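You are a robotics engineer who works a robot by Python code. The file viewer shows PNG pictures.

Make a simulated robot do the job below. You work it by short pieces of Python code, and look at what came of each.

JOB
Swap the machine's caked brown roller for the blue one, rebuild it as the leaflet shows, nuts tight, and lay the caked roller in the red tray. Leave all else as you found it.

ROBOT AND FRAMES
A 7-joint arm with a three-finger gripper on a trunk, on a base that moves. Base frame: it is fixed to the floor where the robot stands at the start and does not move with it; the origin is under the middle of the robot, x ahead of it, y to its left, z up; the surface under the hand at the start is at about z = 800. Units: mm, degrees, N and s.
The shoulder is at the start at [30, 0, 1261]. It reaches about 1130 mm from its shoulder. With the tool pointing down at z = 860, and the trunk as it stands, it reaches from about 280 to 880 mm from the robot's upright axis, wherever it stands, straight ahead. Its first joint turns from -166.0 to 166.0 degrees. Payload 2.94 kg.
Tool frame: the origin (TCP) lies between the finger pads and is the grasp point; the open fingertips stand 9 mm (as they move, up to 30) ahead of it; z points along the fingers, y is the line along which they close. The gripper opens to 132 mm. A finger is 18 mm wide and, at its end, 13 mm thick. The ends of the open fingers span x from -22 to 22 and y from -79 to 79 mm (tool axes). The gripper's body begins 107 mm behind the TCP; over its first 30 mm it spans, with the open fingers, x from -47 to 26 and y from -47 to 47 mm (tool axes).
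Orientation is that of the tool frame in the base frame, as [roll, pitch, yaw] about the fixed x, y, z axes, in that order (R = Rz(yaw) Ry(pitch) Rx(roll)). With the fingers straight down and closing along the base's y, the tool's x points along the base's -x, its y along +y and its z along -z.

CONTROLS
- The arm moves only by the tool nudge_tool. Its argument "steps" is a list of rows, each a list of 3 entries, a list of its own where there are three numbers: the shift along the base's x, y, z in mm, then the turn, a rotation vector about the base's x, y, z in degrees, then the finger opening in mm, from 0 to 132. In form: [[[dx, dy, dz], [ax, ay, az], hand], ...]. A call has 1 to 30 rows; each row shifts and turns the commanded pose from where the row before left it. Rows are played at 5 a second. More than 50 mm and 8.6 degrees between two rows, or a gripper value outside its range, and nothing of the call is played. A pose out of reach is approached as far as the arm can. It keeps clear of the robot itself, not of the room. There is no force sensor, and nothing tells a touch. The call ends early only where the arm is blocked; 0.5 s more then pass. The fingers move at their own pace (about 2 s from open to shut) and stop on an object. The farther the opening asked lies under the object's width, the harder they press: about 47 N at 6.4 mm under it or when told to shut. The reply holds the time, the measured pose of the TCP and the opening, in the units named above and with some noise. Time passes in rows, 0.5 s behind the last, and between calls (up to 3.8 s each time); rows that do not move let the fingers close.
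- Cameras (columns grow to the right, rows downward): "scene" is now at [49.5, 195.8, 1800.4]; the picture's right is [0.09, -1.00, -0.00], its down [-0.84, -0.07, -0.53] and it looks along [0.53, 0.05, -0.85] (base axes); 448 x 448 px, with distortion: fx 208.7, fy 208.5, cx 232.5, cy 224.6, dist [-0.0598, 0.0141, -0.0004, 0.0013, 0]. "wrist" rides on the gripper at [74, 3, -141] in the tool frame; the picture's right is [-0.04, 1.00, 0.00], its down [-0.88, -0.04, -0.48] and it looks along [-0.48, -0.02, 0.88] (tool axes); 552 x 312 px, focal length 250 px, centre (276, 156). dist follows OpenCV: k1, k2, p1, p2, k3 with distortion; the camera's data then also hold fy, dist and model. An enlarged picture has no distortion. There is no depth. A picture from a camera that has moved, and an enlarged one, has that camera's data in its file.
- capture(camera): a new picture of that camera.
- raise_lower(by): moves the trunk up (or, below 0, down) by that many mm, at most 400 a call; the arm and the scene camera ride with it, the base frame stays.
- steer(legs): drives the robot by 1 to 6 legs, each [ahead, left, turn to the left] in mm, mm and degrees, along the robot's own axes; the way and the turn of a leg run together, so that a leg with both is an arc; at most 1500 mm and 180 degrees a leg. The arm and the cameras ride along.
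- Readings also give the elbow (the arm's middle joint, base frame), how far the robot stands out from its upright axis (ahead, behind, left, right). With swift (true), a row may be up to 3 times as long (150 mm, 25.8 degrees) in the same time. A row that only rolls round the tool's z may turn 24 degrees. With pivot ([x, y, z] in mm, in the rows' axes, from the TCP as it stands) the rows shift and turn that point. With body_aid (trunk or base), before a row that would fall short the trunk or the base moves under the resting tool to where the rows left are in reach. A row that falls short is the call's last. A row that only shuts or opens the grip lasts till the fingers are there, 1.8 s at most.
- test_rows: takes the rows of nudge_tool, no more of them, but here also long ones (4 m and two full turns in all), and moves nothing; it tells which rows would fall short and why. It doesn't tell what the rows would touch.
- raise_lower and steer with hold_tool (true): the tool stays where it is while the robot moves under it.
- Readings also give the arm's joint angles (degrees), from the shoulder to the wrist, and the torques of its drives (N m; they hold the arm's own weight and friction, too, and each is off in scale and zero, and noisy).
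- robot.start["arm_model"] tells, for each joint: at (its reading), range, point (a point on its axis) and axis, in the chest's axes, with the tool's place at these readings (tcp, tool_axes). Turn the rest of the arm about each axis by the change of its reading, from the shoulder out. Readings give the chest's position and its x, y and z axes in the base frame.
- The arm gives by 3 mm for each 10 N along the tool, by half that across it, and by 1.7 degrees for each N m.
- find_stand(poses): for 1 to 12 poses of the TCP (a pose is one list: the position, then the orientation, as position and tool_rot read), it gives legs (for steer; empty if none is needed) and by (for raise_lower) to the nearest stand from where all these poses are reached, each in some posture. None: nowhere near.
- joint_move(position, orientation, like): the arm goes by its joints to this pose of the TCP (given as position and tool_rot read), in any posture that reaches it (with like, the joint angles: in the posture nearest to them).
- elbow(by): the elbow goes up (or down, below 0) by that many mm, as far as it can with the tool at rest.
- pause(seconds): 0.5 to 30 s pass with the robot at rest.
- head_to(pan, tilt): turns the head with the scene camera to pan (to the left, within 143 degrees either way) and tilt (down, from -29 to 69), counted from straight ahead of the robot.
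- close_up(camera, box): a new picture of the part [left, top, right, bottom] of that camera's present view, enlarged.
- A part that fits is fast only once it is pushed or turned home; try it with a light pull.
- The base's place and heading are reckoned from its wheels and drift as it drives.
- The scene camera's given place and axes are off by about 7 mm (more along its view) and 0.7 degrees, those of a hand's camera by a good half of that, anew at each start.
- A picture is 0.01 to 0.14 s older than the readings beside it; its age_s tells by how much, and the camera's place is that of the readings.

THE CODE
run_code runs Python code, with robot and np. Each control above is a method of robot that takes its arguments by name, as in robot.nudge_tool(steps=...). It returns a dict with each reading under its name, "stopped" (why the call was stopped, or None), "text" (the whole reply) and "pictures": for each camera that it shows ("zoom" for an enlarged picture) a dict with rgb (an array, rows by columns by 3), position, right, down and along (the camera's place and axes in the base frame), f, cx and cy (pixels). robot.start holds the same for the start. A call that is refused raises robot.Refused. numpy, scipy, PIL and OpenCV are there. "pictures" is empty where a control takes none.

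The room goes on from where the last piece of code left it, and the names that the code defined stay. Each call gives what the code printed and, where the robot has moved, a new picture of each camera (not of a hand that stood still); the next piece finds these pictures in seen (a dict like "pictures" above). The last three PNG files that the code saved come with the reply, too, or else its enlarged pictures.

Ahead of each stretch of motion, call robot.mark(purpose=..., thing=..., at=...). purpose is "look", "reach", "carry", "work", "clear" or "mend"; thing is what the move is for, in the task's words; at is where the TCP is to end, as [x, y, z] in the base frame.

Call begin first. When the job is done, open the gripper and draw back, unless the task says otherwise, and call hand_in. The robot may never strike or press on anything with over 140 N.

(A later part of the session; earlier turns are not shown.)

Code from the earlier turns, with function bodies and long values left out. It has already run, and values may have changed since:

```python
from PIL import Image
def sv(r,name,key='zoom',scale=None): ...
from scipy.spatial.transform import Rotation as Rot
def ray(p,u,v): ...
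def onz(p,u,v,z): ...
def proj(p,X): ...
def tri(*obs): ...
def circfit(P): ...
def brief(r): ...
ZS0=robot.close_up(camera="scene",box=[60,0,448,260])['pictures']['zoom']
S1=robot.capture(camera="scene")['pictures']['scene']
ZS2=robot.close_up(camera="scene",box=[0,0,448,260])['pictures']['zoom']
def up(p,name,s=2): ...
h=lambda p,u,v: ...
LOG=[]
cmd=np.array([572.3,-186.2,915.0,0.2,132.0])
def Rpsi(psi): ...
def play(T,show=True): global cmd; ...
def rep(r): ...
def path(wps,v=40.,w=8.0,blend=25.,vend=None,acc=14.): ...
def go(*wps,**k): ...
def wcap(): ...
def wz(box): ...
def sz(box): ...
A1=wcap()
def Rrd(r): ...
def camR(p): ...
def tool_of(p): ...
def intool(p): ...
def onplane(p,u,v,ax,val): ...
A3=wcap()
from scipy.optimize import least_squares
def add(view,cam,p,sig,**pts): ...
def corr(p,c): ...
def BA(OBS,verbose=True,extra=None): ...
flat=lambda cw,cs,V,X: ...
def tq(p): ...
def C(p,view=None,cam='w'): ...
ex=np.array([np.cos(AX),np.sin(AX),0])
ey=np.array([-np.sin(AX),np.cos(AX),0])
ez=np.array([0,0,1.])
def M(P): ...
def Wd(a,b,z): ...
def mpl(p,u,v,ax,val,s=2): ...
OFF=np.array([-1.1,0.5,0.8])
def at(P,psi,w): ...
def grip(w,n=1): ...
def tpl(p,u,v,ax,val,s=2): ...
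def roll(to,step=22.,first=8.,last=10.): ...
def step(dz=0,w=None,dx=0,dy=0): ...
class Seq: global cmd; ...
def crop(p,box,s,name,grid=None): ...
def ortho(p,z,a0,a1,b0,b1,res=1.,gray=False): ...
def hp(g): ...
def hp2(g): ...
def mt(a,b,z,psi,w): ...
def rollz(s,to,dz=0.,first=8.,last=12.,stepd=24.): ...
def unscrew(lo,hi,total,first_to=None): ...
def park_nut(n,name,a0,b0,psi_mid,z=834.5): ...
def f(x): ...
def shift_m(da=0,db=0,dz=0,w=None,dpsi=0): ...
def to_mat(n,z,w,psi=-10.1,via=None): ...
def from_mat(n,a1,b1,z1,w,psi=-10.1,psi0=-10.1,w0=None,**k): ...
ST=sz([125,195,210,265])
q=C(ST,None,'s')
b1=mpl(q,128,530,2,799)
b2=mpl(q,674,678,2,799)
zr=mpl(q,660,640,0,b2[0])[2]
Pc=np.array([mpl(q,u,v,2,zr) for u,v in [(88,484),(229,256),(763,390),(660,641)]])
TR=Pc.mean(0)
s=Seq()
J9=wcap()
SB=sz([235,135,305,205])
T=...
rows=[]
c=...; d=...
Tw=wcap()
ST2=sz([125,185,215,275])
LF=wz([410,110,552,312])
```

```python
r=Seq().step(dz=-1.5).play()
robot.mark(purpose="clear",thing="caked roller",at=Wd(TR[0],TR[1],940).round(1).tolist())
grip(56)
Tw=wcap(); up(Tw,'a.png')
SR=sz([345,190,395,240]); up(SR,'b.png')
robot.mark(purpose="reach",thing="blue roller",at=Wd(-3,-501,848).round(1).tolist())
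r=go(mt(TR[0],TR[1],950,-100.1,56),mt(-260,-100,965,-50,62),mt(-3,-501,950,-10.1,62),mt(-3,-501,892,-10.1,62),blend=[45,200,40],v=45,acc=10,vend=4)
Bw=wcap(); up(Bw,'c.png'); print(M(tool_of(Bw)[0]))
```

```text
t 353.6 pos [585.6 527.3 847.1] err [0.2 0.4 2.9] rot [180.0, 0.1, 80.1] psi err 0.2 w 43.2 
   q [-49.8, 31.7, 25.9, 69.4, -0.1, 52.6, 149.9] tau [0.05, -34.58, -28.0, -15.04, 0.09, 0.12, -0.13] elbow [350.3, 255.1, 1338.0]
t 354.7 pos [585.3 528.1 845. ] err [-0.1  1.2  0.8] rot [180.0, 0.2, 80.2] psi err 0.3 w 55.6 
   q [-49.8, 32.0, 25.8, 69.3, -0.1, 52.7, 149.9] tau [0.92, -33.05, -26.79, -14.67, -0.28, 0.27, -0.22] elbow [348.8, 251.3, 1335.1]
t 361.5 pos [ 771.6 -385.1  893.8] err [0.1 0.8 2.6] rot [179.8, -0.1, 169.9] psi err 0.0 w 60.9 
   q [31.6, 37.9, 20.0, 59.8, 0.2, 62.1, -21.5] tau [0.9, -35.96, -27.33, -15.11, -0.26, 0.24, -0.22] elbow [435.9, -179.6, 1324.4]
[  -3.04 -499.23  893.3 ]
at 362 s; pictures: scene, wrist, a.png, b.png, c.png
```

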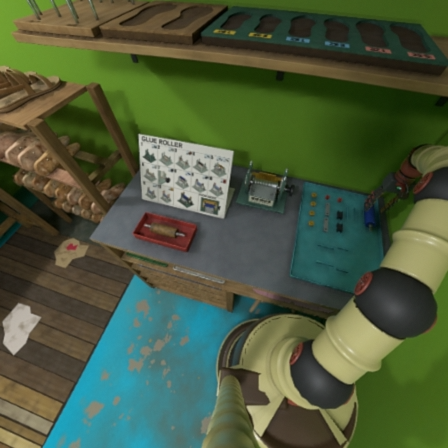

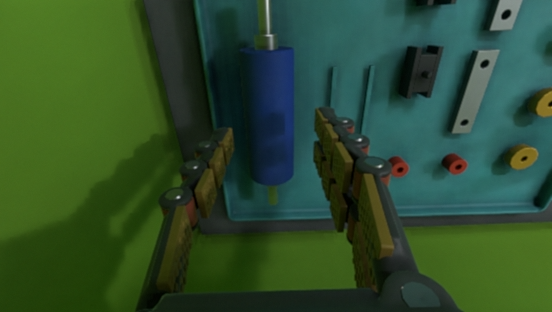

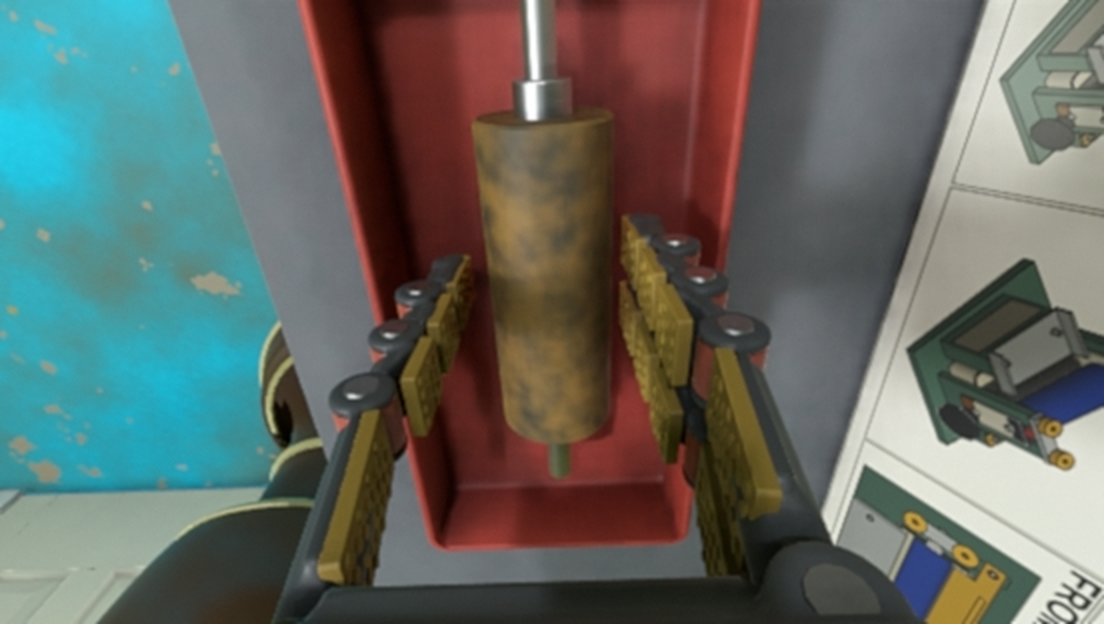

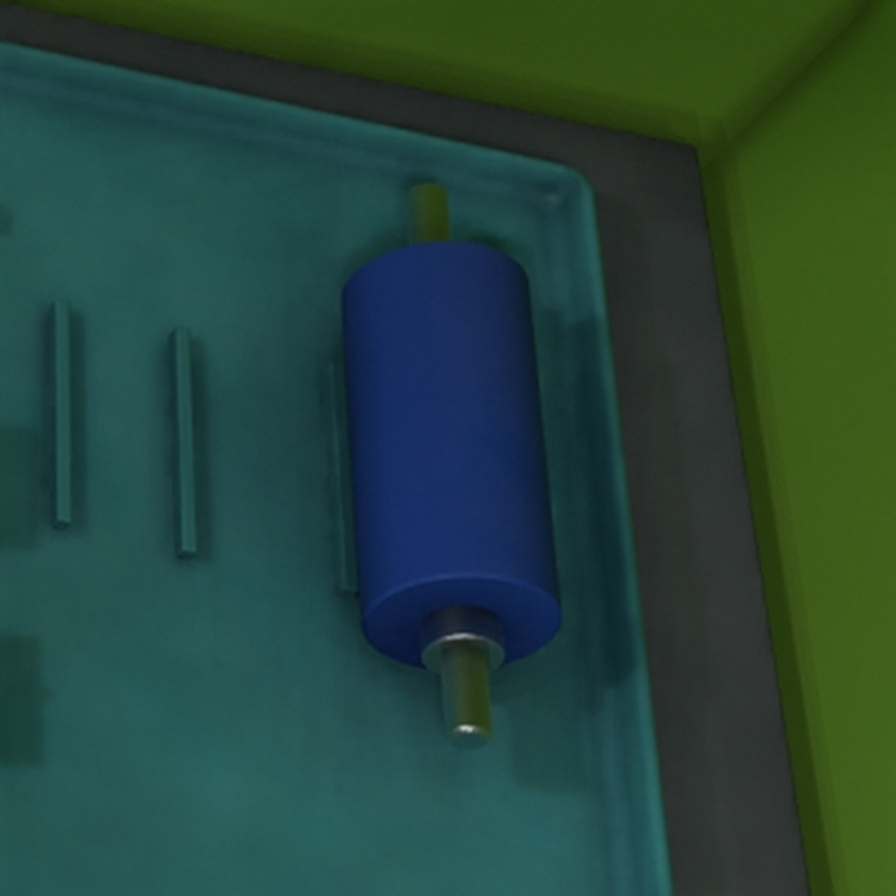

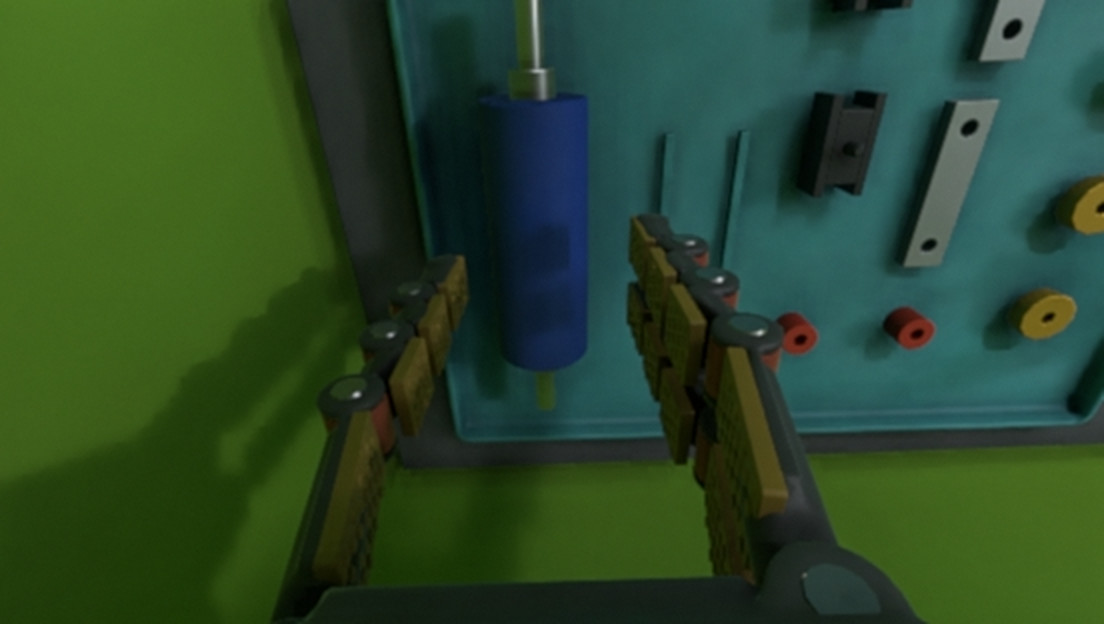

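```python
Ba=wz([220,0,320,80]); up(Ba,'a.png')
Bb=wz([220,140,320,215]); up(Bb,'b.png')
print(tri(h(C(SR,None,'s'),428,189),h(C(Bw),546,404)), M(tri(h(C(SR,None,'s'),468,736),h(C(A1,'A1'),74,131),h(C(A3,'A3'),960,443))[0]))
```

```text
(array([ 859.26, -404.57,  825.8 ]), [0.76, 0.76]) [ -98.34 -504.71  823.67]
at 362 s; pictures: a.png, b.png
```

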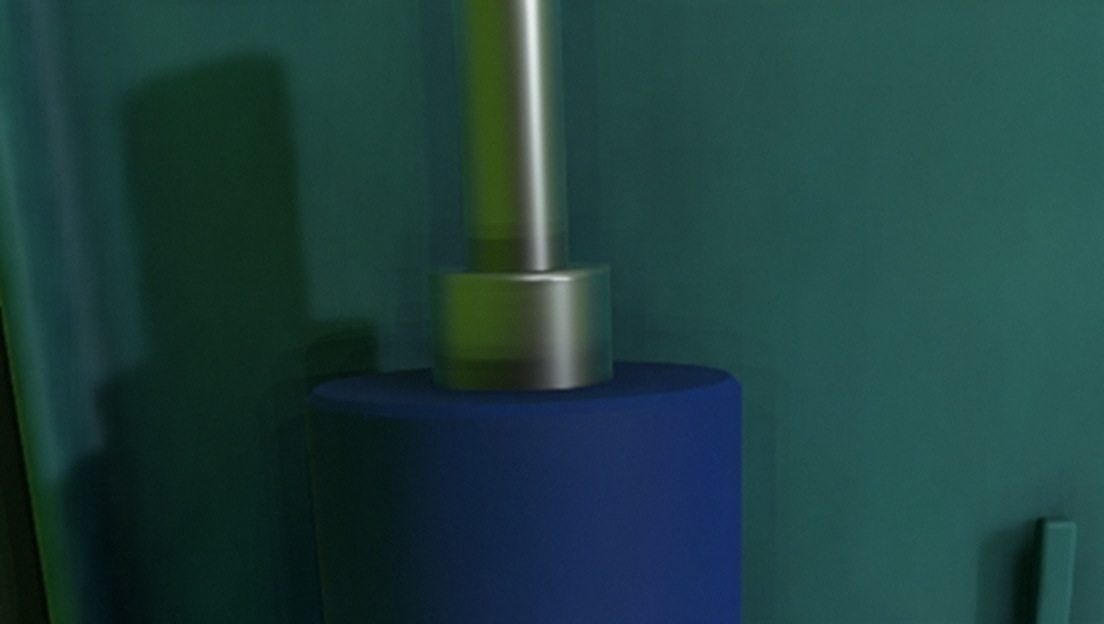

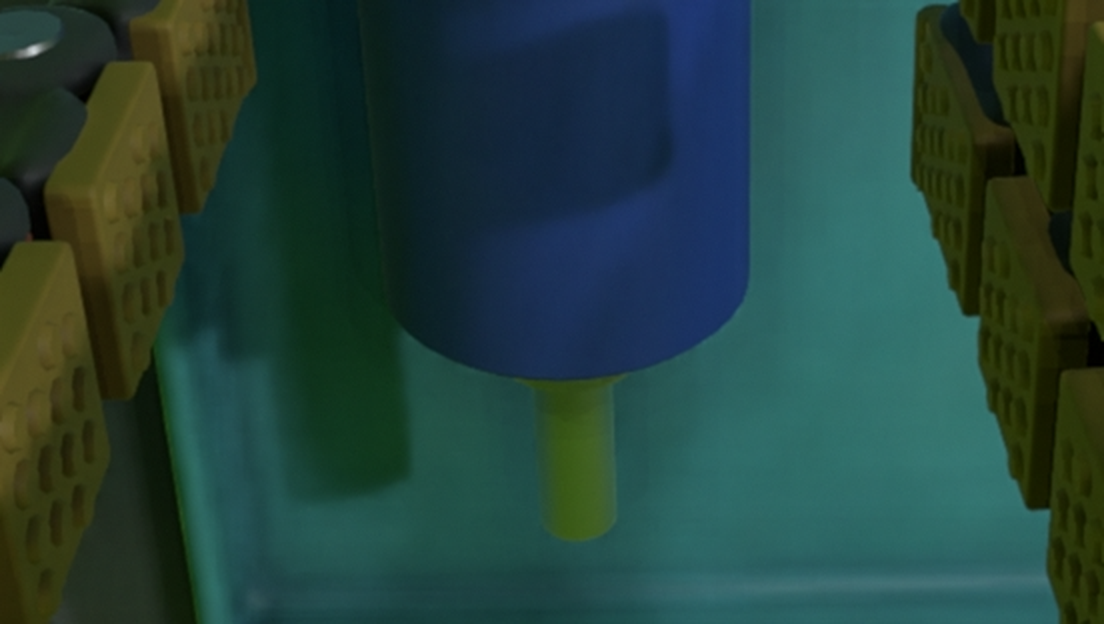

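```python
zt=893.3-823.3
l1,r1_=tpl(Ba,310,402,2,zt),tpl(Ba,743,385,2,zt);l2,r2_=tpl(Bb,389,290,2,zt),tpl(Bb,749,280,2,zt)
print(l1,r1_,l2,r2_)
e1=tpl(Ba,527,406,2,zt-20.5);e2=tpl(Bb,570,380,2,zt-21);tipf=tpl(Bb,579,541,2,zt-5)
print('faces',e1,e2,'far tip',tipf,'collar',tpl(Ba,522,273,2,zt-8.5))
c1=(l1+r1_)/2;c2=(l2+r2_)/2;yaw=np.degrees(np.arctan2(c1[1]-c2[1],c1[0]-c2[0]));cen=np.array([(e1[0]+e2[0])/2,(c1[1]+c2[1])/2]);print('centre',cen,'yaw',yaw)
r=Seq().go(shift_m(-cen[0],cen[1],-20,dpsi=-yaw),shift_m(-cen[0],cen[1],-46,dpsi=-yaw,w=56),blend=8,v=14,acc=6,vend=3).play()
Bw2=wcap(); up(Bw2,'a.png'); print(M(tool_of(Bw2)[0]))
Bc=wz([215,0,325,70]); up(Bc,'b.png')
```

```text
[ 57.45 -24.69  70.  ] [57.1  19.02 70.  ] [-58.25 -26.47  70.  ] [-58.9   17.25  70.  ]
faces [58.32 -2.15 49.5 ] [-57.65  -4.27  49.  ] far tip [-94.16  -5.11  65.  ] collar [68.66 -2.3  61.5 ]
centre [ 0.34 -3.72] yaw 0.875804458614516
t 363.0 pos [ 769.5 -388.1  846.1] err [-1.   1.4  0.9] rot [179.9, -0.5, 169.2] psi err 0.2 w 55.2 
   q [31.8, 40.3, 21.5, 59.7, 0.0, 58.5, -20.8] tau [0.68, -37.26, -27.41, -14.86, -0.17, 0.22, -0.2] elbow [446.0, -192.5, 1302.7]
[  -3.02 -502.8   846.79]
at 363 s; pictures: scene, wrist, a.png, b.png
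```

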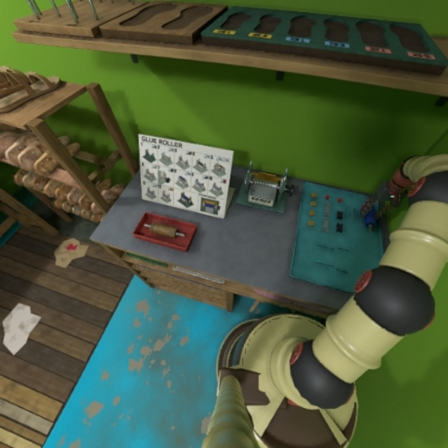

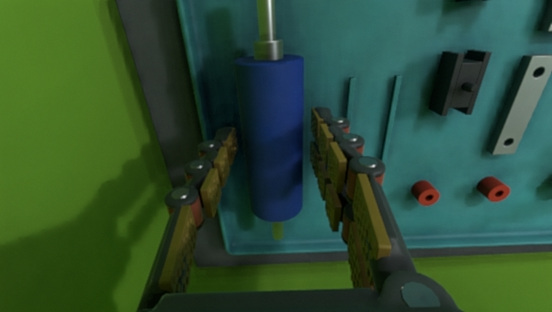

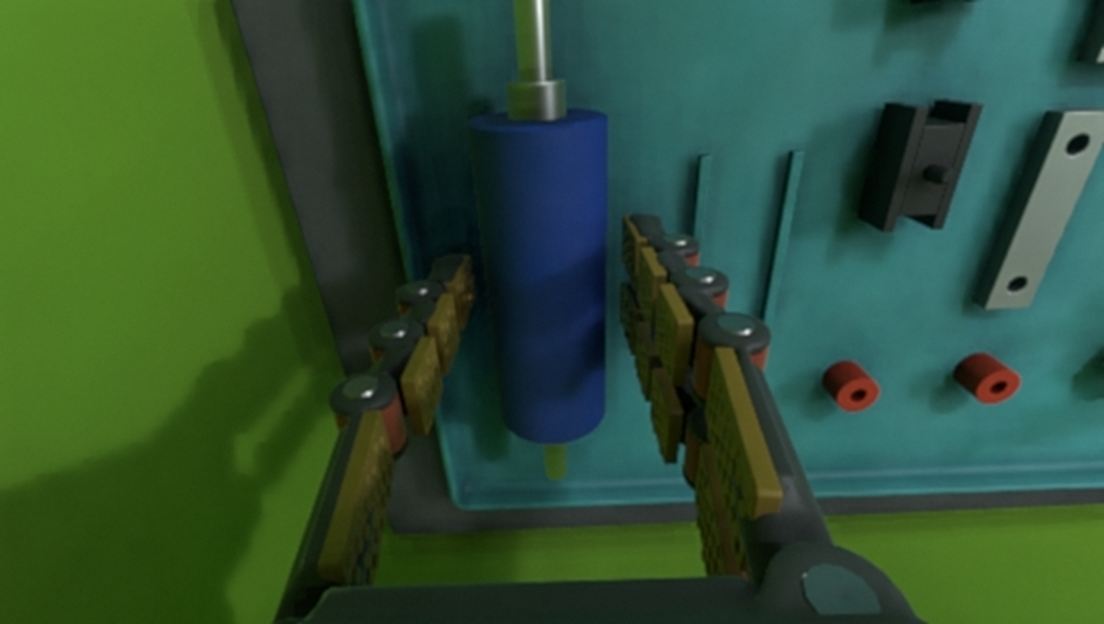

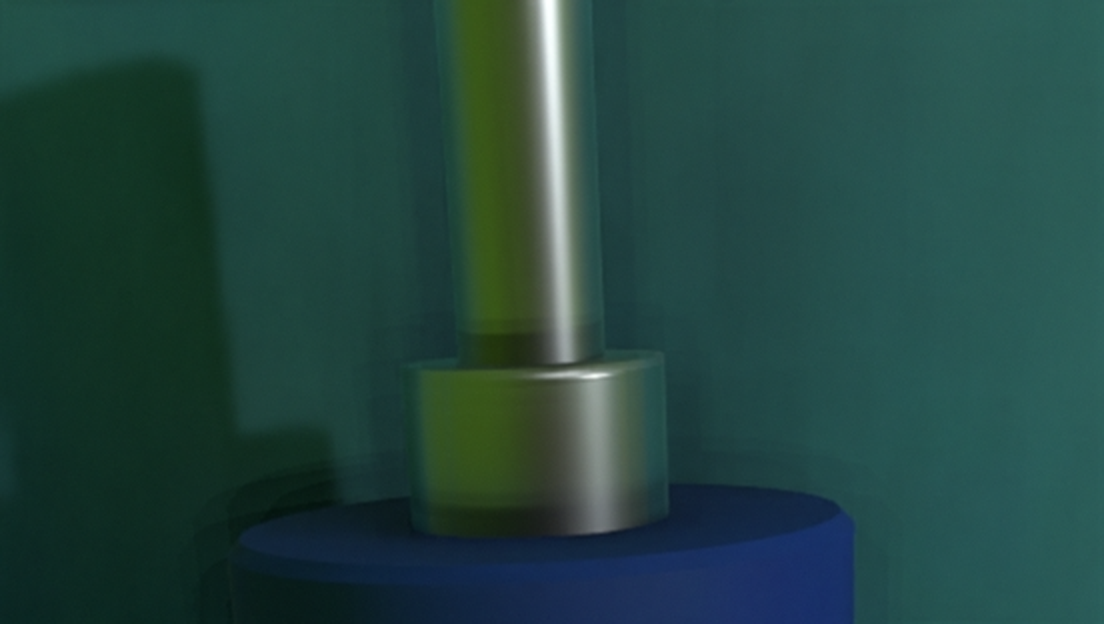

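```python
robot.mark(purpose="carry",thing="blue roller",at=Wd(0,0,935).round(1).tolist())
grip(37)
m=M(cmd[:3]+OFF)
T=path([mt(m[0],m[1],935,cmd[3],37),mt(-3,-340,1032,-45,37),mt(0,0,1028,-100.1,37),mt(0,0,970,-100.1,37)],blend=[40,80,16],v=36,acc=8,vend=4)
print(np.array([np.r_[M(t[:3]),t[3]] for t in T]).round(0))
r=play(T)
N1w=wcap(); up(N1w,'a.png'); print(M(tool_of(N1w)[0]))
N1=wz([205,0,335,75]); up(N1,'b.png')
N2=wz([216,180,336,260]); up(N2,'c.png')
```

```text
t 364.6 pos [ 769.4 -388.2  846.6] err [-1.1  1.3  1.4] rot [179.7, -0.1, 169.0] psi err -0.0 w 43.8 
   q [31.9, 40.0, 21.7, 60.0, 0.4, 58.1, -21.2] tau [1.09, -36.4, -27.4, -14.66, -0.07, 0.21, -0.26] elbow [445.6, -189.6, 1301.3]
[[  -2. -505.  851.  -11.]
 [  -2. -505.  866.  -11.]
 [  -2. -505.  887.  -11.]
 [  -2. -502.  917.  -12.]
 [  -2. -483.  946.  -16.]
 [  -2. -453.  965.  -22.]
 [  -2. -423.  983.  -28.]
 [  -2. -392. 1000.  -34.]
 [  -2. -360. 1014.  -40.]
 [  -2. -326. 1023.  -47.]
 [  -1. -292. 1029.  -53.]
 [  -1. -257. 1030.  -59.]
 [  -1. -222. 1030.  -64.]
 [  -0. -186. 1029.  -70.]
 [  -0. -151. 1029.  -76.]
 [   0. -116. 1029.  -81.]
 [   0.  -81. 1028.  -87.]
 [   1.  -46. 1028.  -93.]
 [   1.  -11. 1027.  -98.]
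 [   1.   -0. 1004. -100.]
 [   1.   -0.  985. -100.]
 [   1.   -0.  973. -100.]
 [   1.   -0.  969. -100.]]
STOPPED time_s: 367.8
position: [815.2, -133.6, 1032.0]
tool_rot: [-179.8, -0.1, 120.0]
gripper_width: 43.8
joint angles: [11.4, 25.3, 17.6, 66.1, 0.1, 71.0, 48.8]
joint torques: [1.5, -34.07, -29.22, -17.67, -0.14, 0.14, -0.29]
elbow: [412.5, -55.0, 1398.5]
joints allow a turn about the tool's z of: [120.0, -220.0]
trunk travel left (down, up): [-125.0, 415.0]
robot x, y, heading: [109.4, -0.8, 0.2]
stands out: [758.0, 286.0, 278.0, 270.0]
chest position: [116.1, -1.8, 1061.3]
chest axes: [[1.0, 0.0021, -0.0056], [-0.0021, 1.0, 0.0001], [0.0056, -0.0001, 1.0]]
head pan, tilt: [5.0, 57.8]
stopped in row 14: the arm was blocked; the commanded pose is now the measured one
Traceback (most recent call last):
  File "code85", line 7, in <module>
    r=play(T)
  File "code11", line 17, in play
    print('STOPPED',r['text']); raise RuntimeError(r['stopped'])
                                ^^^^^^^^^^^^^^^^^^^^^^^^^^^^^^^^
RuntimeError: stopped in row 14: the arm was blocked; the commanded pose is now the measured one
at 368 s; pictures: scene, wrist
```

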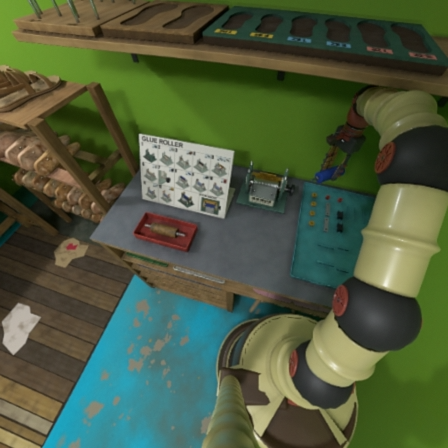

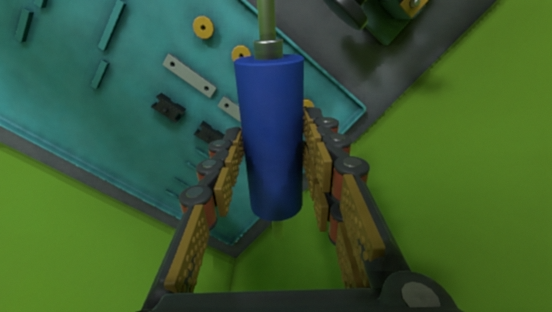

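```python
rb=LOG[-1][1]
Z1=sz([300,50,448,200]); up(Z1,'a.png')
Z2=sz([0,0,448,260]); up(Z2,'b.png')
q=C(Z2,None,'s')
print('shelf corner',M(tri(h(C(ZS0,None,'s'),52,249),h(C(S1,None,'s'),131,222),h(C(ZS2,None,'s'),37,101))[0]))
print('mould corner',M(tri(h(C(ZS0,None,'s'),359,274),h(C(S1,None,'s'),418,242),h(C(ZS2,None,'s'),410,113))[0]))
print('mould right corner',M(tri(h(C(ZS0,None,'s'),717,330),h(C(S1,None,'s'),770,305),h(C(ZS2,None,'s'),882,171))[0]))
am=robot.start['arm_model']
def fk(q,r):
    pts=[np.array(p,float) for p in am['point']]+[np.array(am['tcp'],float)];ax=[np.array(a,float) for a in am['axis']]
    for i in range(7):
        R=Rot.from_rotvec(ax[i]/np.linalg.norm(ax[i])*np.radians(q[i]-am['at'][i]))
        for j in range(i+1,8): pts[j]=pts[i]+R.apply(pts[j]-pts[i])
        for j in range(i+1,7): ax[j]=R.apply(ax[j])
    A=np.array(r['chest axes']);return np.array(r['chest position'])+np.array(pts)@A
P=fk(rb['joint angles'],rb);print(np.array([M(p) for p in P]))
def under(r,a0=-160):
    P=np.array([M(p) for p in fk(r['joint angles'],r)]);e,w=P[3],P[5]
    return (e+(w-e)*np.clip((a0-e[0])/(w[0]-e[0]),0,1))[2]
print('forearm axis at shelf edge now',under(rb),' earlier max',sorted([(round(under(r_),1),r_['time_s']) for c_,r_ in LOG if M(r_['position'])[0]>-160])[-5:])
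```

```text
shelf corner [-170.86  748.86 1407.68]
mould corner [-139.42  201.03 1431.69]
mould right corner [-123.27 -322.75 1423.94]
[[-689.65 -233.31  884.35]
 [-689.28 -233.15 1062.36]
 [-593.35 -235.   1264.24]
 [-410.38 -238.6  1399.41]
 [-271.99 -241.47 1395.45]
 [  -6.82 -246.96 1303.47]
 [  -6.99 -246.87 1233.47]
 [  -7.38 -246.71 1035.47]]
forearm axis at shelf edge now 1339.8892707706666  earlier max [(np.float64(1320.1), 347.3), (np.float64(1321.6), 14.8), (np.float64(1333.1), 12.2), (np.float64(1338.1), 9.2), (np.float64(1339.9), 367.8)]
at 368 s; pictures: a.png, b.png
```

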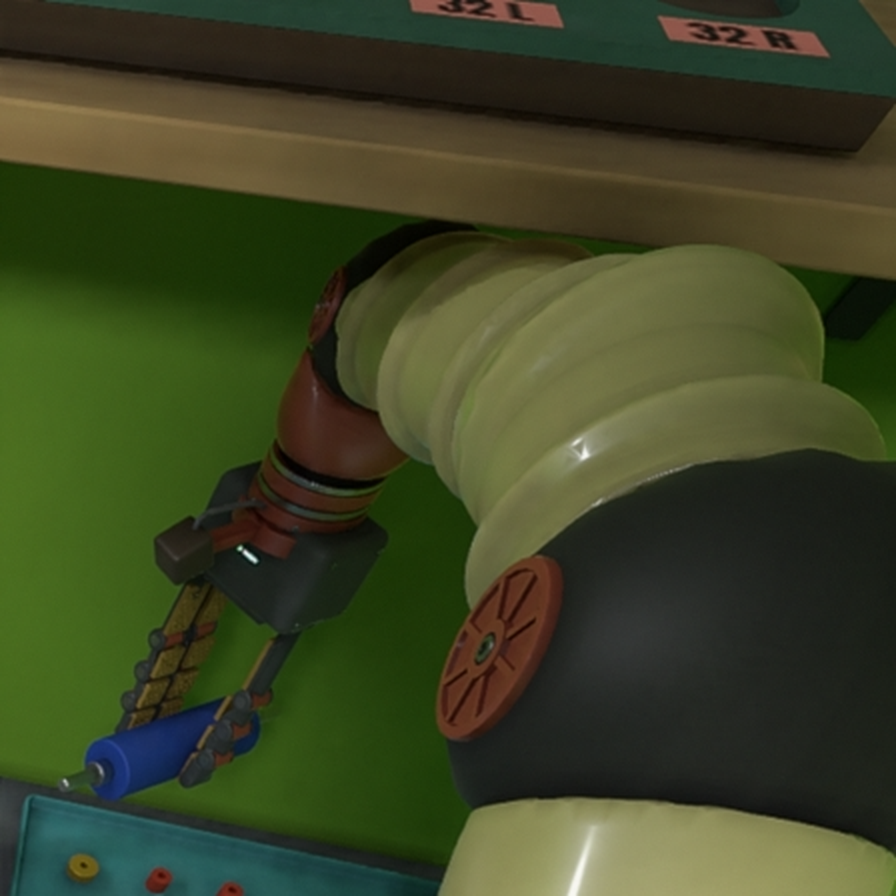

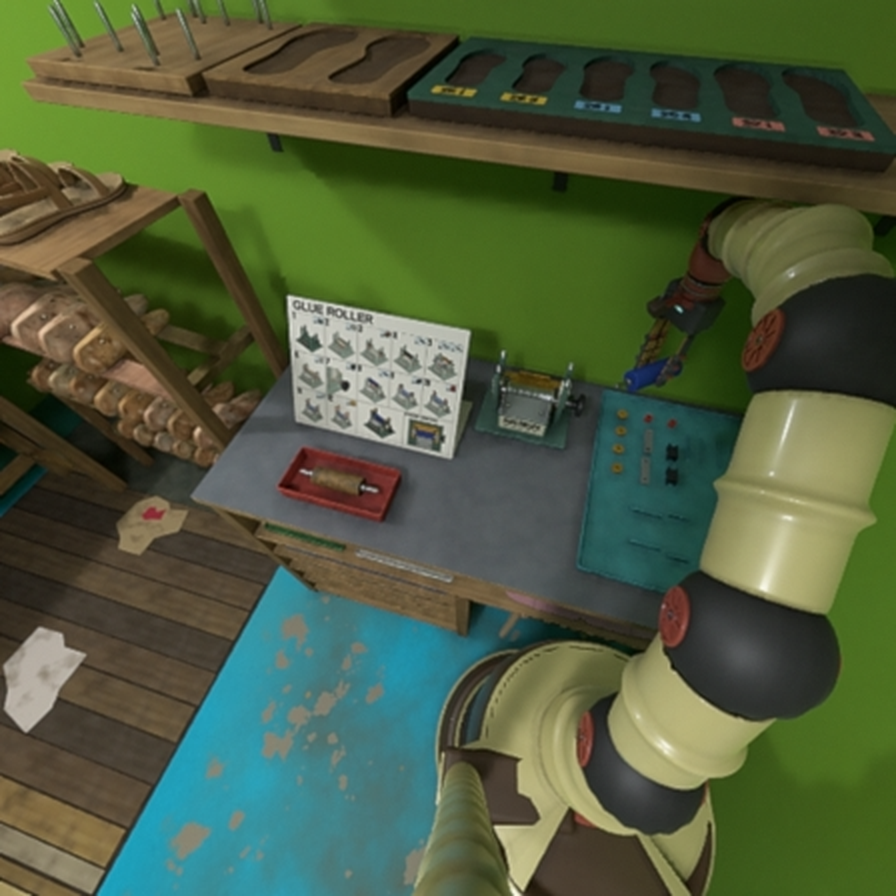

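```python
def under(r,a0=-150):
    P=np.array([M(p) for p in fk(r['joint angles'],r)]);e,w=P[4],P[5]
    return (e+(w-e)*np.clip((a0-e[0])/(w[0]-e[0]),0,1))[2]
print('at block',under(rb),sorted([(round(under(r_),1),r_['time_s']) for c_,r_ in LOG if M(r_['position'])[0]>-160])[-6:])
robot.mark(purpose="mend",thing="blue roller",at=[815,-134,1032])
r=robot.raise_lower(by=-70,hold_tool=True); brief(r); print(under(r), r['chest position'])
N0=wcap(); t0,R0=tool_of(N0); print(t0,Rot.from_matrix(R0).as_euler('xyz',degrees=True))
Z1=sz([300,30,448,180]); up(Z1,'a.png')
```

```text
at block 1353.137504900681 [(np.float64(1332.0), 225.3), (np.float64(1332.8), 14.8), (np.float64(1334.1), 347.3), (np.float64(1344.3), 12.2), (np.float64(1345.3), 9.2), (np.float64(1353.1), 367.8)]
{'time_s': 369.5, 'position': [813.3, -134.4, 1032.7], 'tool_rot': [-179.9, -0.2, 120.0], 'gripper_width': 43.8, 'joint angles': [11.5, 24.7, 14.8, 61.3, 0.1, 79.0, 48.6], 'joint torques': [1.1, -34.3, -28.6, -17.3, -0.2, 0.1, -0.2], 'elbow': [402.8, -50.2, 1344.2], 'stopped': None}
1331.7711615065086 [116.2, -0.4, 992.2]
[ 815.01 -133.74 1032.07] [-179.93   -0.18  120.12]
at 369 s; pictures: scene, wrist, a.png
```

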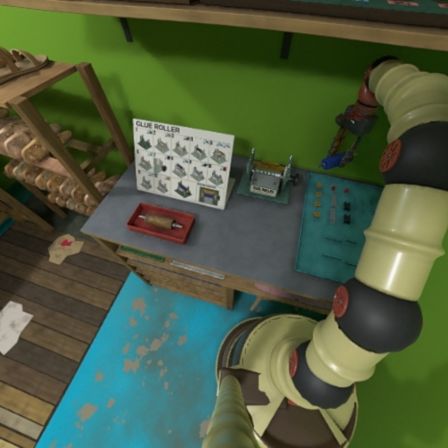

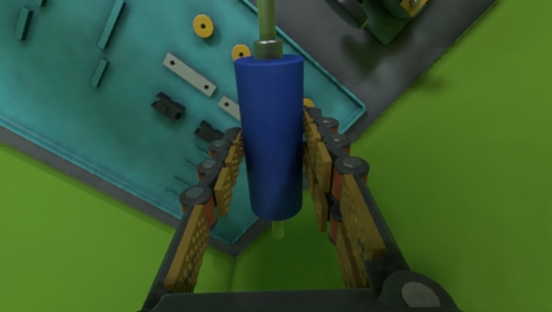

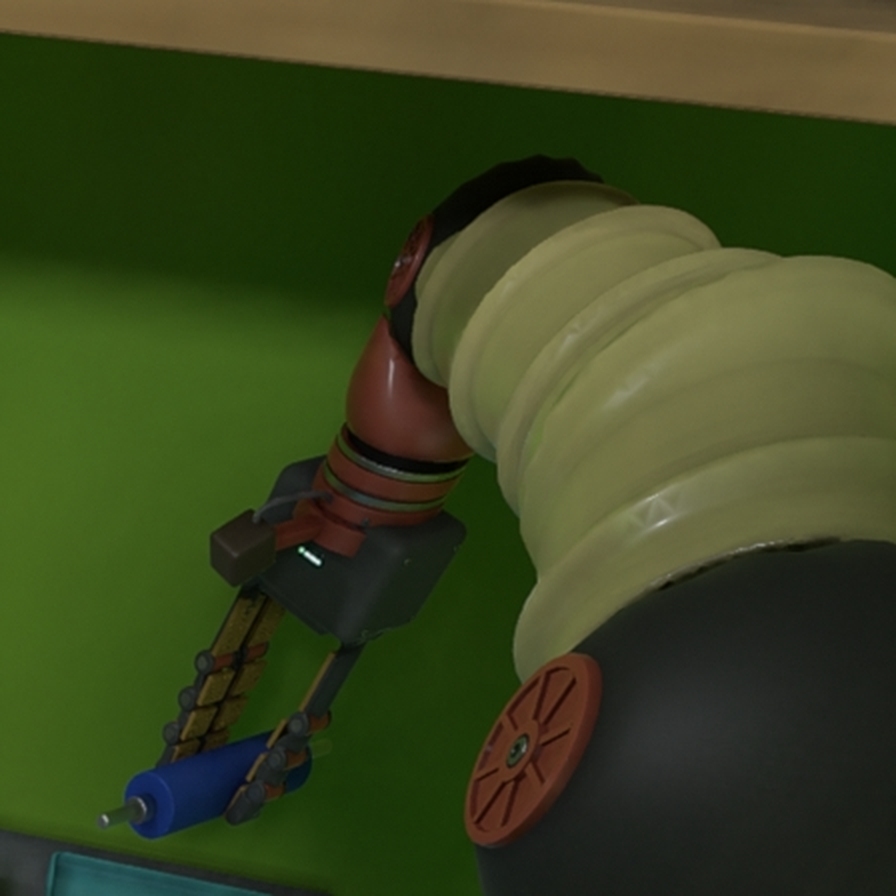

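```python
cmd=np.array([815.2,-133.7,1032.0,-60.0,37.0])
robot.mark(purpose="carry",thing="blue roller",at=Wd(0,0,935).round(1).tolist())
r=go(mt(0,0,1021,-100.1,37),mt(0,0,975,-100.1,37),blend=[12],v=34,acc=8,vend=4)
print(under(r))
N1w=wcap(); up(N1w,'a.png'); print(M(tool_of(N1w)[0]))
N1=wz([205,0,335,75]); up(N1,'b.png')
N2=wz([216,180,336,260]); up(N2,'c.png')
```

```text
t 372.9 pos [861.8 105.  974. ] err [-0.5 -1.8 -0.2] rot [-179.6, -0.3, 80.0] psi err 0.1 w 43.8 
   q [-8.0, 32.3, 14.9, 56.5, 0.4, 76.3, 108.0] tau [1.1, -37.61, -29.85, -17.58, -0.26, 0.15, -0.26] elbow [448.1, 43.5, 1304.0]
1283.6514855524995
[  1.34  -2.38 973.47]
at 373 s; pictures: scene, wrist, a.png, b.png, c.png
```

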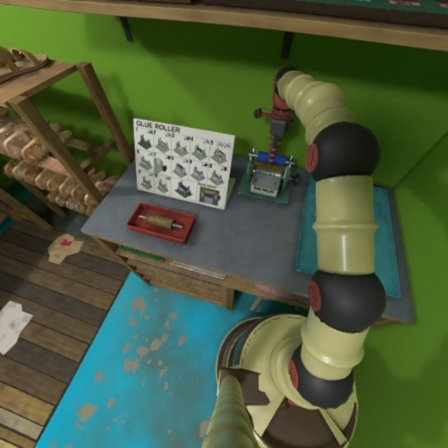

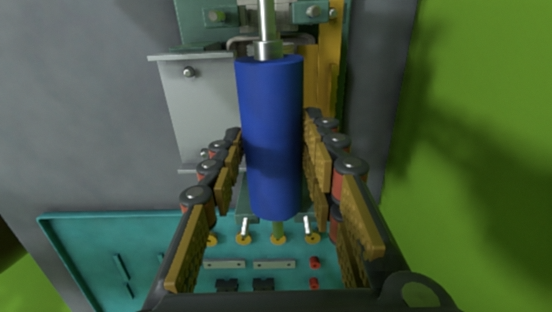

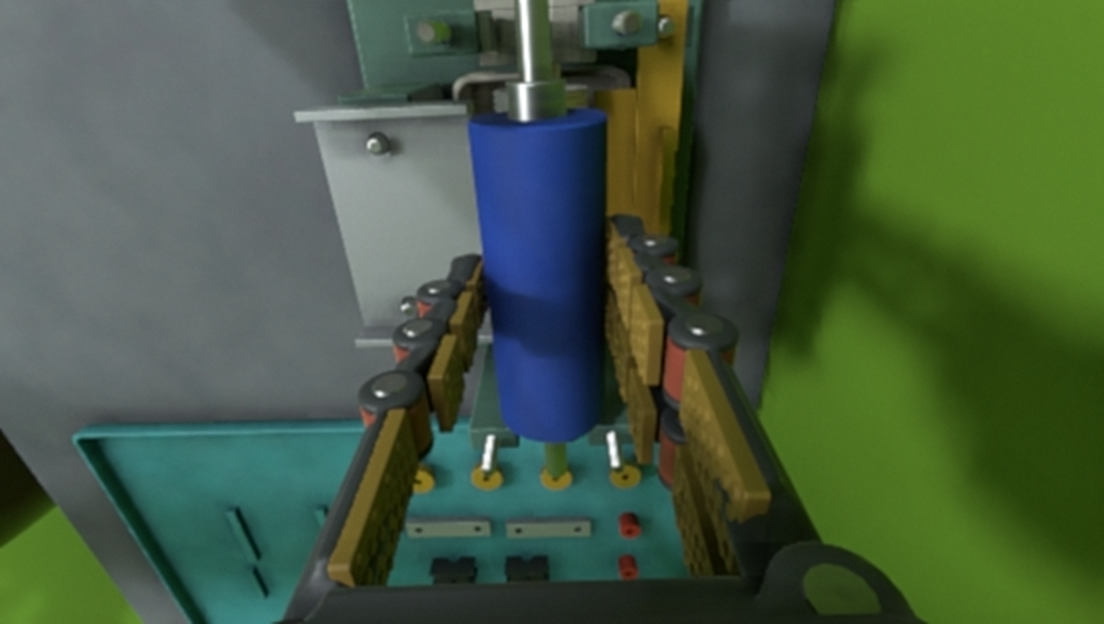

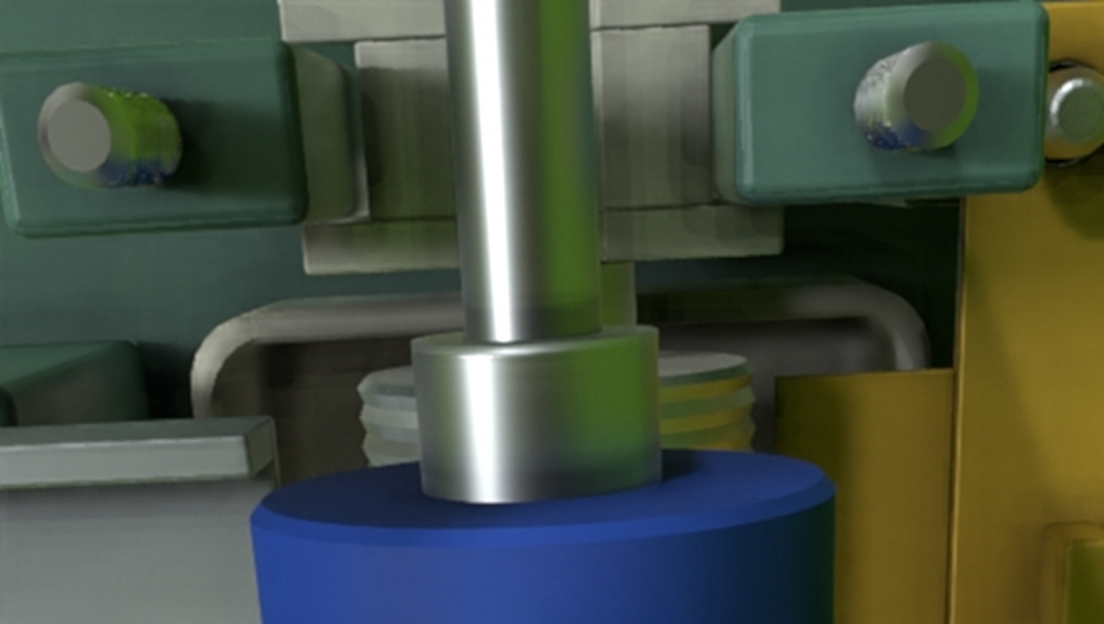

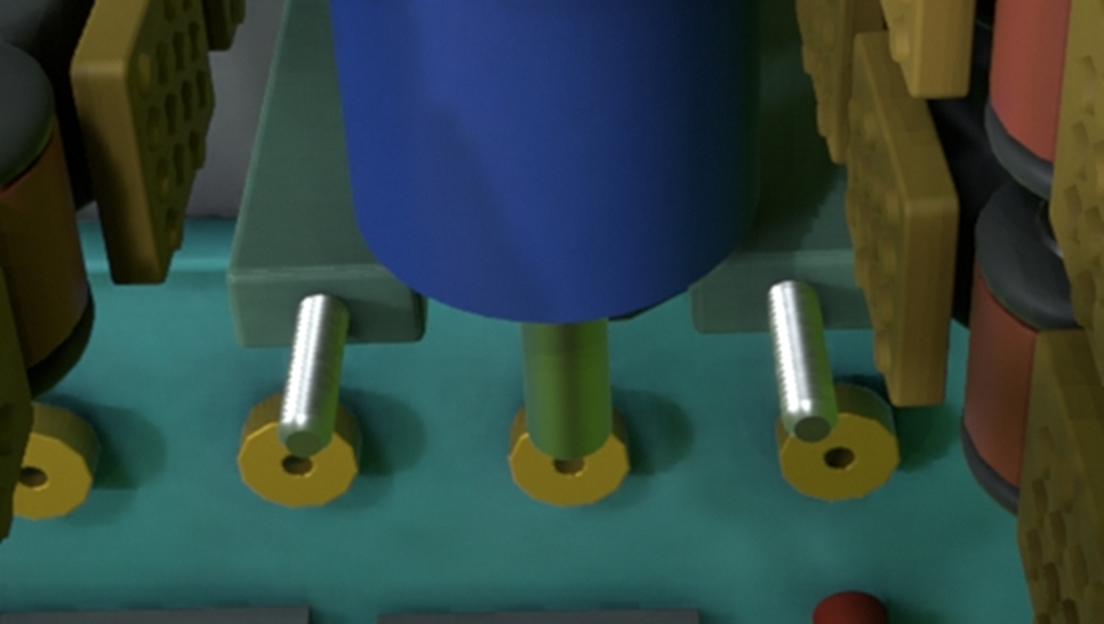

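```python
STUD={'FL':(-27.2,80.5),'BL':(27.2,80.5),'FR':(-27.2,-80.5),'BR':(27.2,-80.5)};ZS=964.6
RM=np.c_[ex,ey,ez]
def pose_fit(obs,pic0,tilt_sig=0.15,z_sig=1.0,verbose=True):
    """obs: (pic,u,v,machine point); returns tool position (machine frame) and rotation (tool->machine)"""
    t0,R0=tool_of(pic0);t0=M(t0);R0=RM.T@R0
    def f(x):
        t=t0+x[:3];R=Rot.from_rotvec(np.radians(x[3:])).as_matrix()@R0;res=[]
        for p,u,v,P in obs:
            res+=list((proj(tq(p),R.T@(np.array(P,float)-t))-[(u+.5)/2-.5,(v+.5)/2-.5])/0.9)
        return res+list(x/[3,3,z_sig,tilt_sig,tilt_sig,.5])
    s=least_squares(f,np.zeros(6));t=t0+s.x[:3];R=Rot.from_rotvec(np.radians(s.x[3:])).as_matrix()@R0
    if verbose: print('tool',t,'corr',s.x,'res',s.fun[:-6].round(1),'rot',Rot.from_matrix(R).as_euler('xyz',degrees=True))
    return t,R
sp=lambda n:(*STUD[n],ZS)
t,R=pose_fit([(N1,79,135,sp('FL')),(N1,933,92,sp('BL')),(N2,305,444,sp('FR')),(N2,811,428,sp('BR'))],N1)
zt=23.6
tm=lambda P:t+R@P
pts=dict(j0=(tpl(N1,446,0,2,zt)+tpl(N1,588,0,2,zt))/2,j1=(tpl(N1,465,335,2,zt)+tpl(N1,600,330,2,zt))/2,far=(tpl(N2,525,335,2,zt)+tpl(N2,608,330,2,zt))/2,face=tpl(N1,543,527,2,zt-20.6),collar=tpl(N1,535,347,2,zt-8.5),facefar=tpl(N2,555,323,2,zt-21),tipfar=tpl(N2,570,459,2,zt-5))
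for k,P in pts.items(): print(k,P,tm(P))
print('dia',tpl(N1,251,520,2,zt),tpl(N1,835,490,2,zt))
zc=t[2]-911.4
print('cream',[tm(tpl(N1,u,v,2,zc)) for u,v in [(305,274),(781,253),(455,270),(604,260)]])
print(M(cmd[:3]+OFF))
```

```text
tool [  1.2   -1.06 973.28] corr [-0.14  1.31 -0.18  0.12 -0.   -0.08] res [-0.7 -0.2  0.5  0.6 -0.7 -0.5  1.  -0.2] rot [-179.65   -0.47   90.09]
j0 [88.39 -0.19 23.6 ] [  0.71  87.52 950.42]
j1 [67.88 -0.37 23.6 ] [  0.57  67.01 950.25]
far [-79.78  -0.14  23.6 ] [  1.03 -80.65 949.02]
face [57.54  0.19  3.  ] [  1.27  56.5  970.76]
collar [67.53 -0.02 15.1 ] [  0.97  66.6  958.74]
facefar [-58.38  -0.69   2.6 ] [  0.59 -59.43 970.2 ]
tipfar [-94.5   -0.39  18.6 ] [  0.84 -95.41 953.9 ]
dia [ 55.97 -22.36  23.6 ] [56.13 21.68 23.6 ]
cream [array([-20.47,  70.27, 912.12]), array([ 21.47,  70.15, 911.86]), array([ -7.24,  70.02, 912.03]), array([  5.91,  70.26, 911.96])]
[  0.   0. 975.]
at 373 s; pictures: none, as the robot has not moved
```

```python
TILT=np.zeros(2)
def play(T,show=True):
    global cmd,TILT
    T=[np.array(t,float) for t in T]; r=None
    for i in range(0,len(T),30):
        rows=[];c=cmd.copy()
        for t in T[i:i+30]:
            d=t-c; rows.append([[float(x) for x in d[:3]],[float(TILT[0]),float(TILT[1]),float(d[3])],float(np.clip(t[4],0,132))]); c=t; TILT=np.zeros(2)
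        r=robot.nudge_tool(steps=rows)
        cmd=c.copy(); LOG.append((cmd.copy(),r))
        if r['stopped']:
            print('STOPPED',r['text']); raise RuntimeError(r['stopped'])
    if show: rep(r)
    return r
zb=RM@R[:,2];fix=np.degrees(np.cross(zb,[0,0,-1.]));print('tilt fix',fix)
TILT=fix[:2]*0.85
r=Seq().go(shift_m(-0.85,1.4,-12,dpsi=-0.1),shift_m(-0.85,1.4,-29,dpsi=-0.1),blend=5,v=9,acc=4,vend=3).play()
N3=wz([205,0,335,75]); up(N3,'a.png')
N4=wz([216,200,336,290]); up(N4,'b.png')
SB=sz([238,140,310,212]); up(SB,'c.png')
```

```text
tilt fix [-0.53 -0.27 -0.  ]
t 374.2 pos [858.7 105.6 944.8] err [-3.  -2.7 -0.4] rot [179.8, 0.3, 79.9] psi err 0.1 w 43.8 
   q [-8.3, 31.7, 16.8, 58.7, -0.2, 72.3, 108.5] tau [1.13, -38.16, -30.21, -17.54, -0.25, 0.08, -0.29] elbow [449.2, 44.2, 1301.5]
at 374 s; pictures: scene, wrist, a.png, b.png, c.png
```

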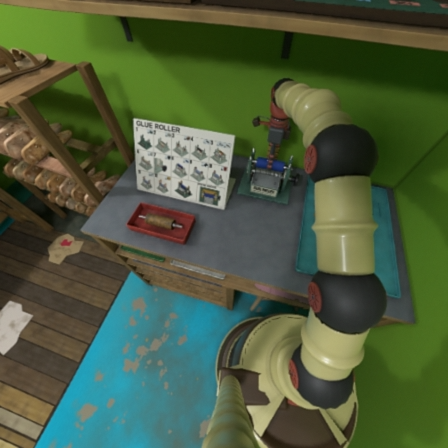

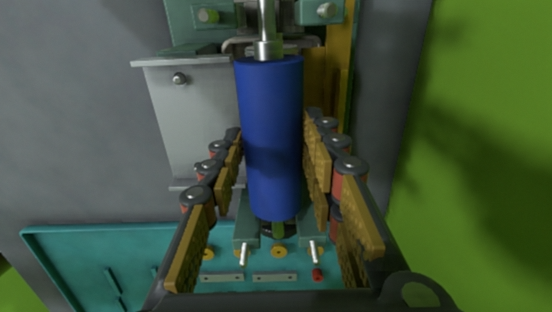

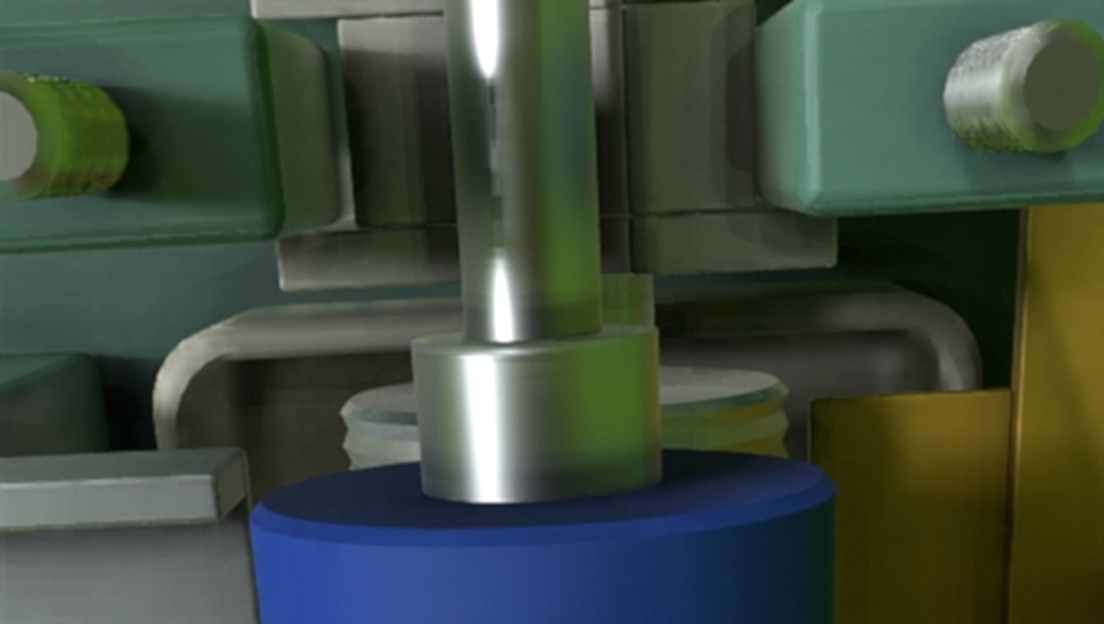

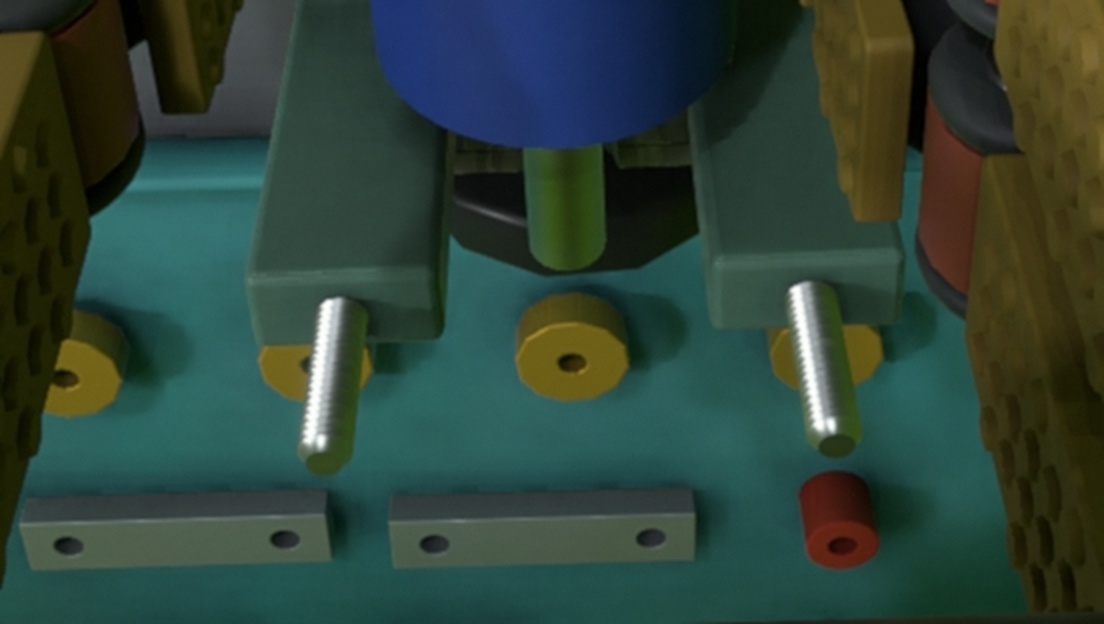

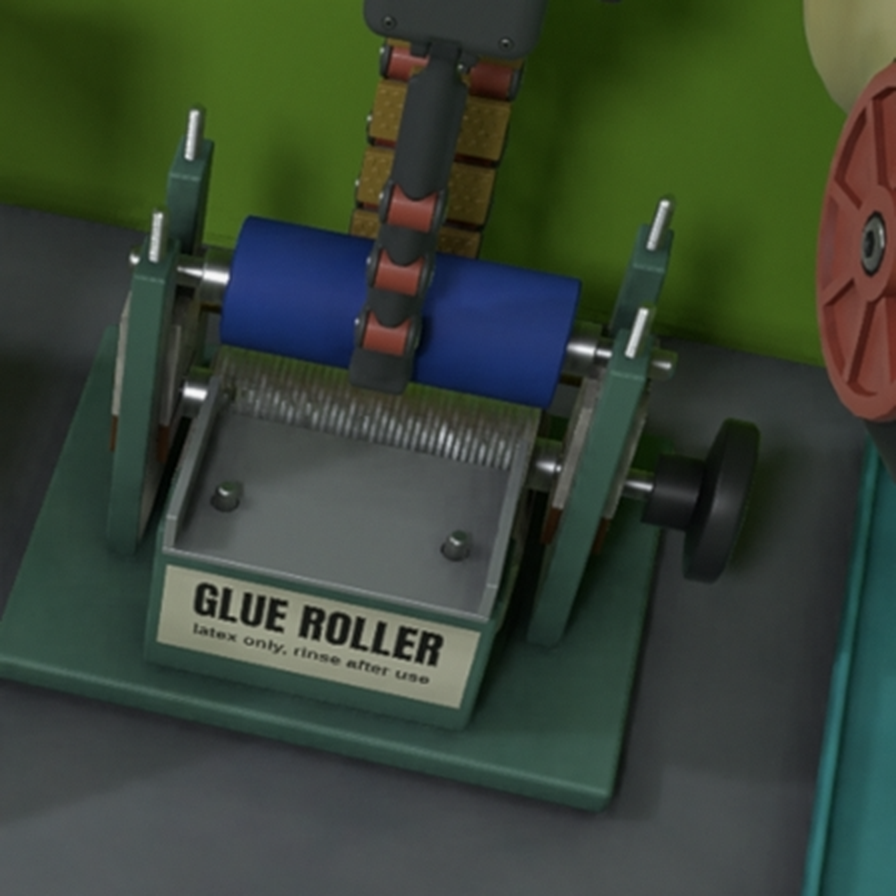

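```python
t,R=pose_fit([(N3,-1,137,sp('FL')),(N3,1062,83,sp('BL')),(N4,325,462,sp('FR')),(N4,836,445,sp('BR'))],N3)
tm=lambda P:t+R@P
for k,P in pts.items(): print(k,tm(P))
zc=t[2]-911.4
print('cream',[tm(tpl(N3,u,v,2,zc)) for u,v in [(281,291),(836,266),(632,274),(623,5)]])
print(M(cmd[:3]+OFF))
```

```text
tool [ -1.06  -0.65 944.37] corr [-0.18  0.79 -1.13  0.2   0.04 -0.16] res [-0.7 -0.6  0.4  1.  -0.2 -0.2  0.8 -0.8] rot [179.86   0.04  90.11]
j0 [ -1.37  87.73 920.71]
j1 [ -1.51  67.22 920.73]
far [ -0.99 -80.45 920.82]
face [ -0.98  56.89 941.33]
collar [ -1.17  66.88 929.23]
facefar [ -1.62 -59.03 941.81]
tipfar [ -1.22 -95.16 925.83]
cream [array([-20.65,  70.25, 911.31]), array([ 21.47,  70.17, 911.41]), array([  6.03,  70.28, 911.37]), array([  5.98,  87.63, 911.36])]
[ -0.85   1.4  946.  ]
at 374 s; pictures: none, as the robot has not moved
```

```python
r=Seq().go(shift_m(1.2,1.1,-3),shift_m(1.2,1.1,-10.6),blend=1.5,v=3,acc=2.5,vend=1.5).play()
N5=wz([205,0,335,75]); up(N5,'a.png')
N6=wz([216,200,336,290]); up(N6,'b.png')
SB=sz([238,140,310,212]); up(SB,'c.png'); print(M(tool_of(wcap())[0]))
```

```text
t 375.5 pos [861.8 106.9 935.8] err [-1.3 -2.3  1.2] rot [179.9, -0.1, 79.9] psi err 0.1 w 43.8 
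   q [-8.3, 32.2, 17.1, 58.5, -0.1, 71.5, 108.5] tau [1.34, -34.02, -27.59, -16.15, -0.26, -0.23, -0.27] elbow [451.4, 46.1, 1298.5]
[  0.9   -0.46 935.11]
at 376 s; pictures: scene, wrist, a.png, b.png, c.png
```

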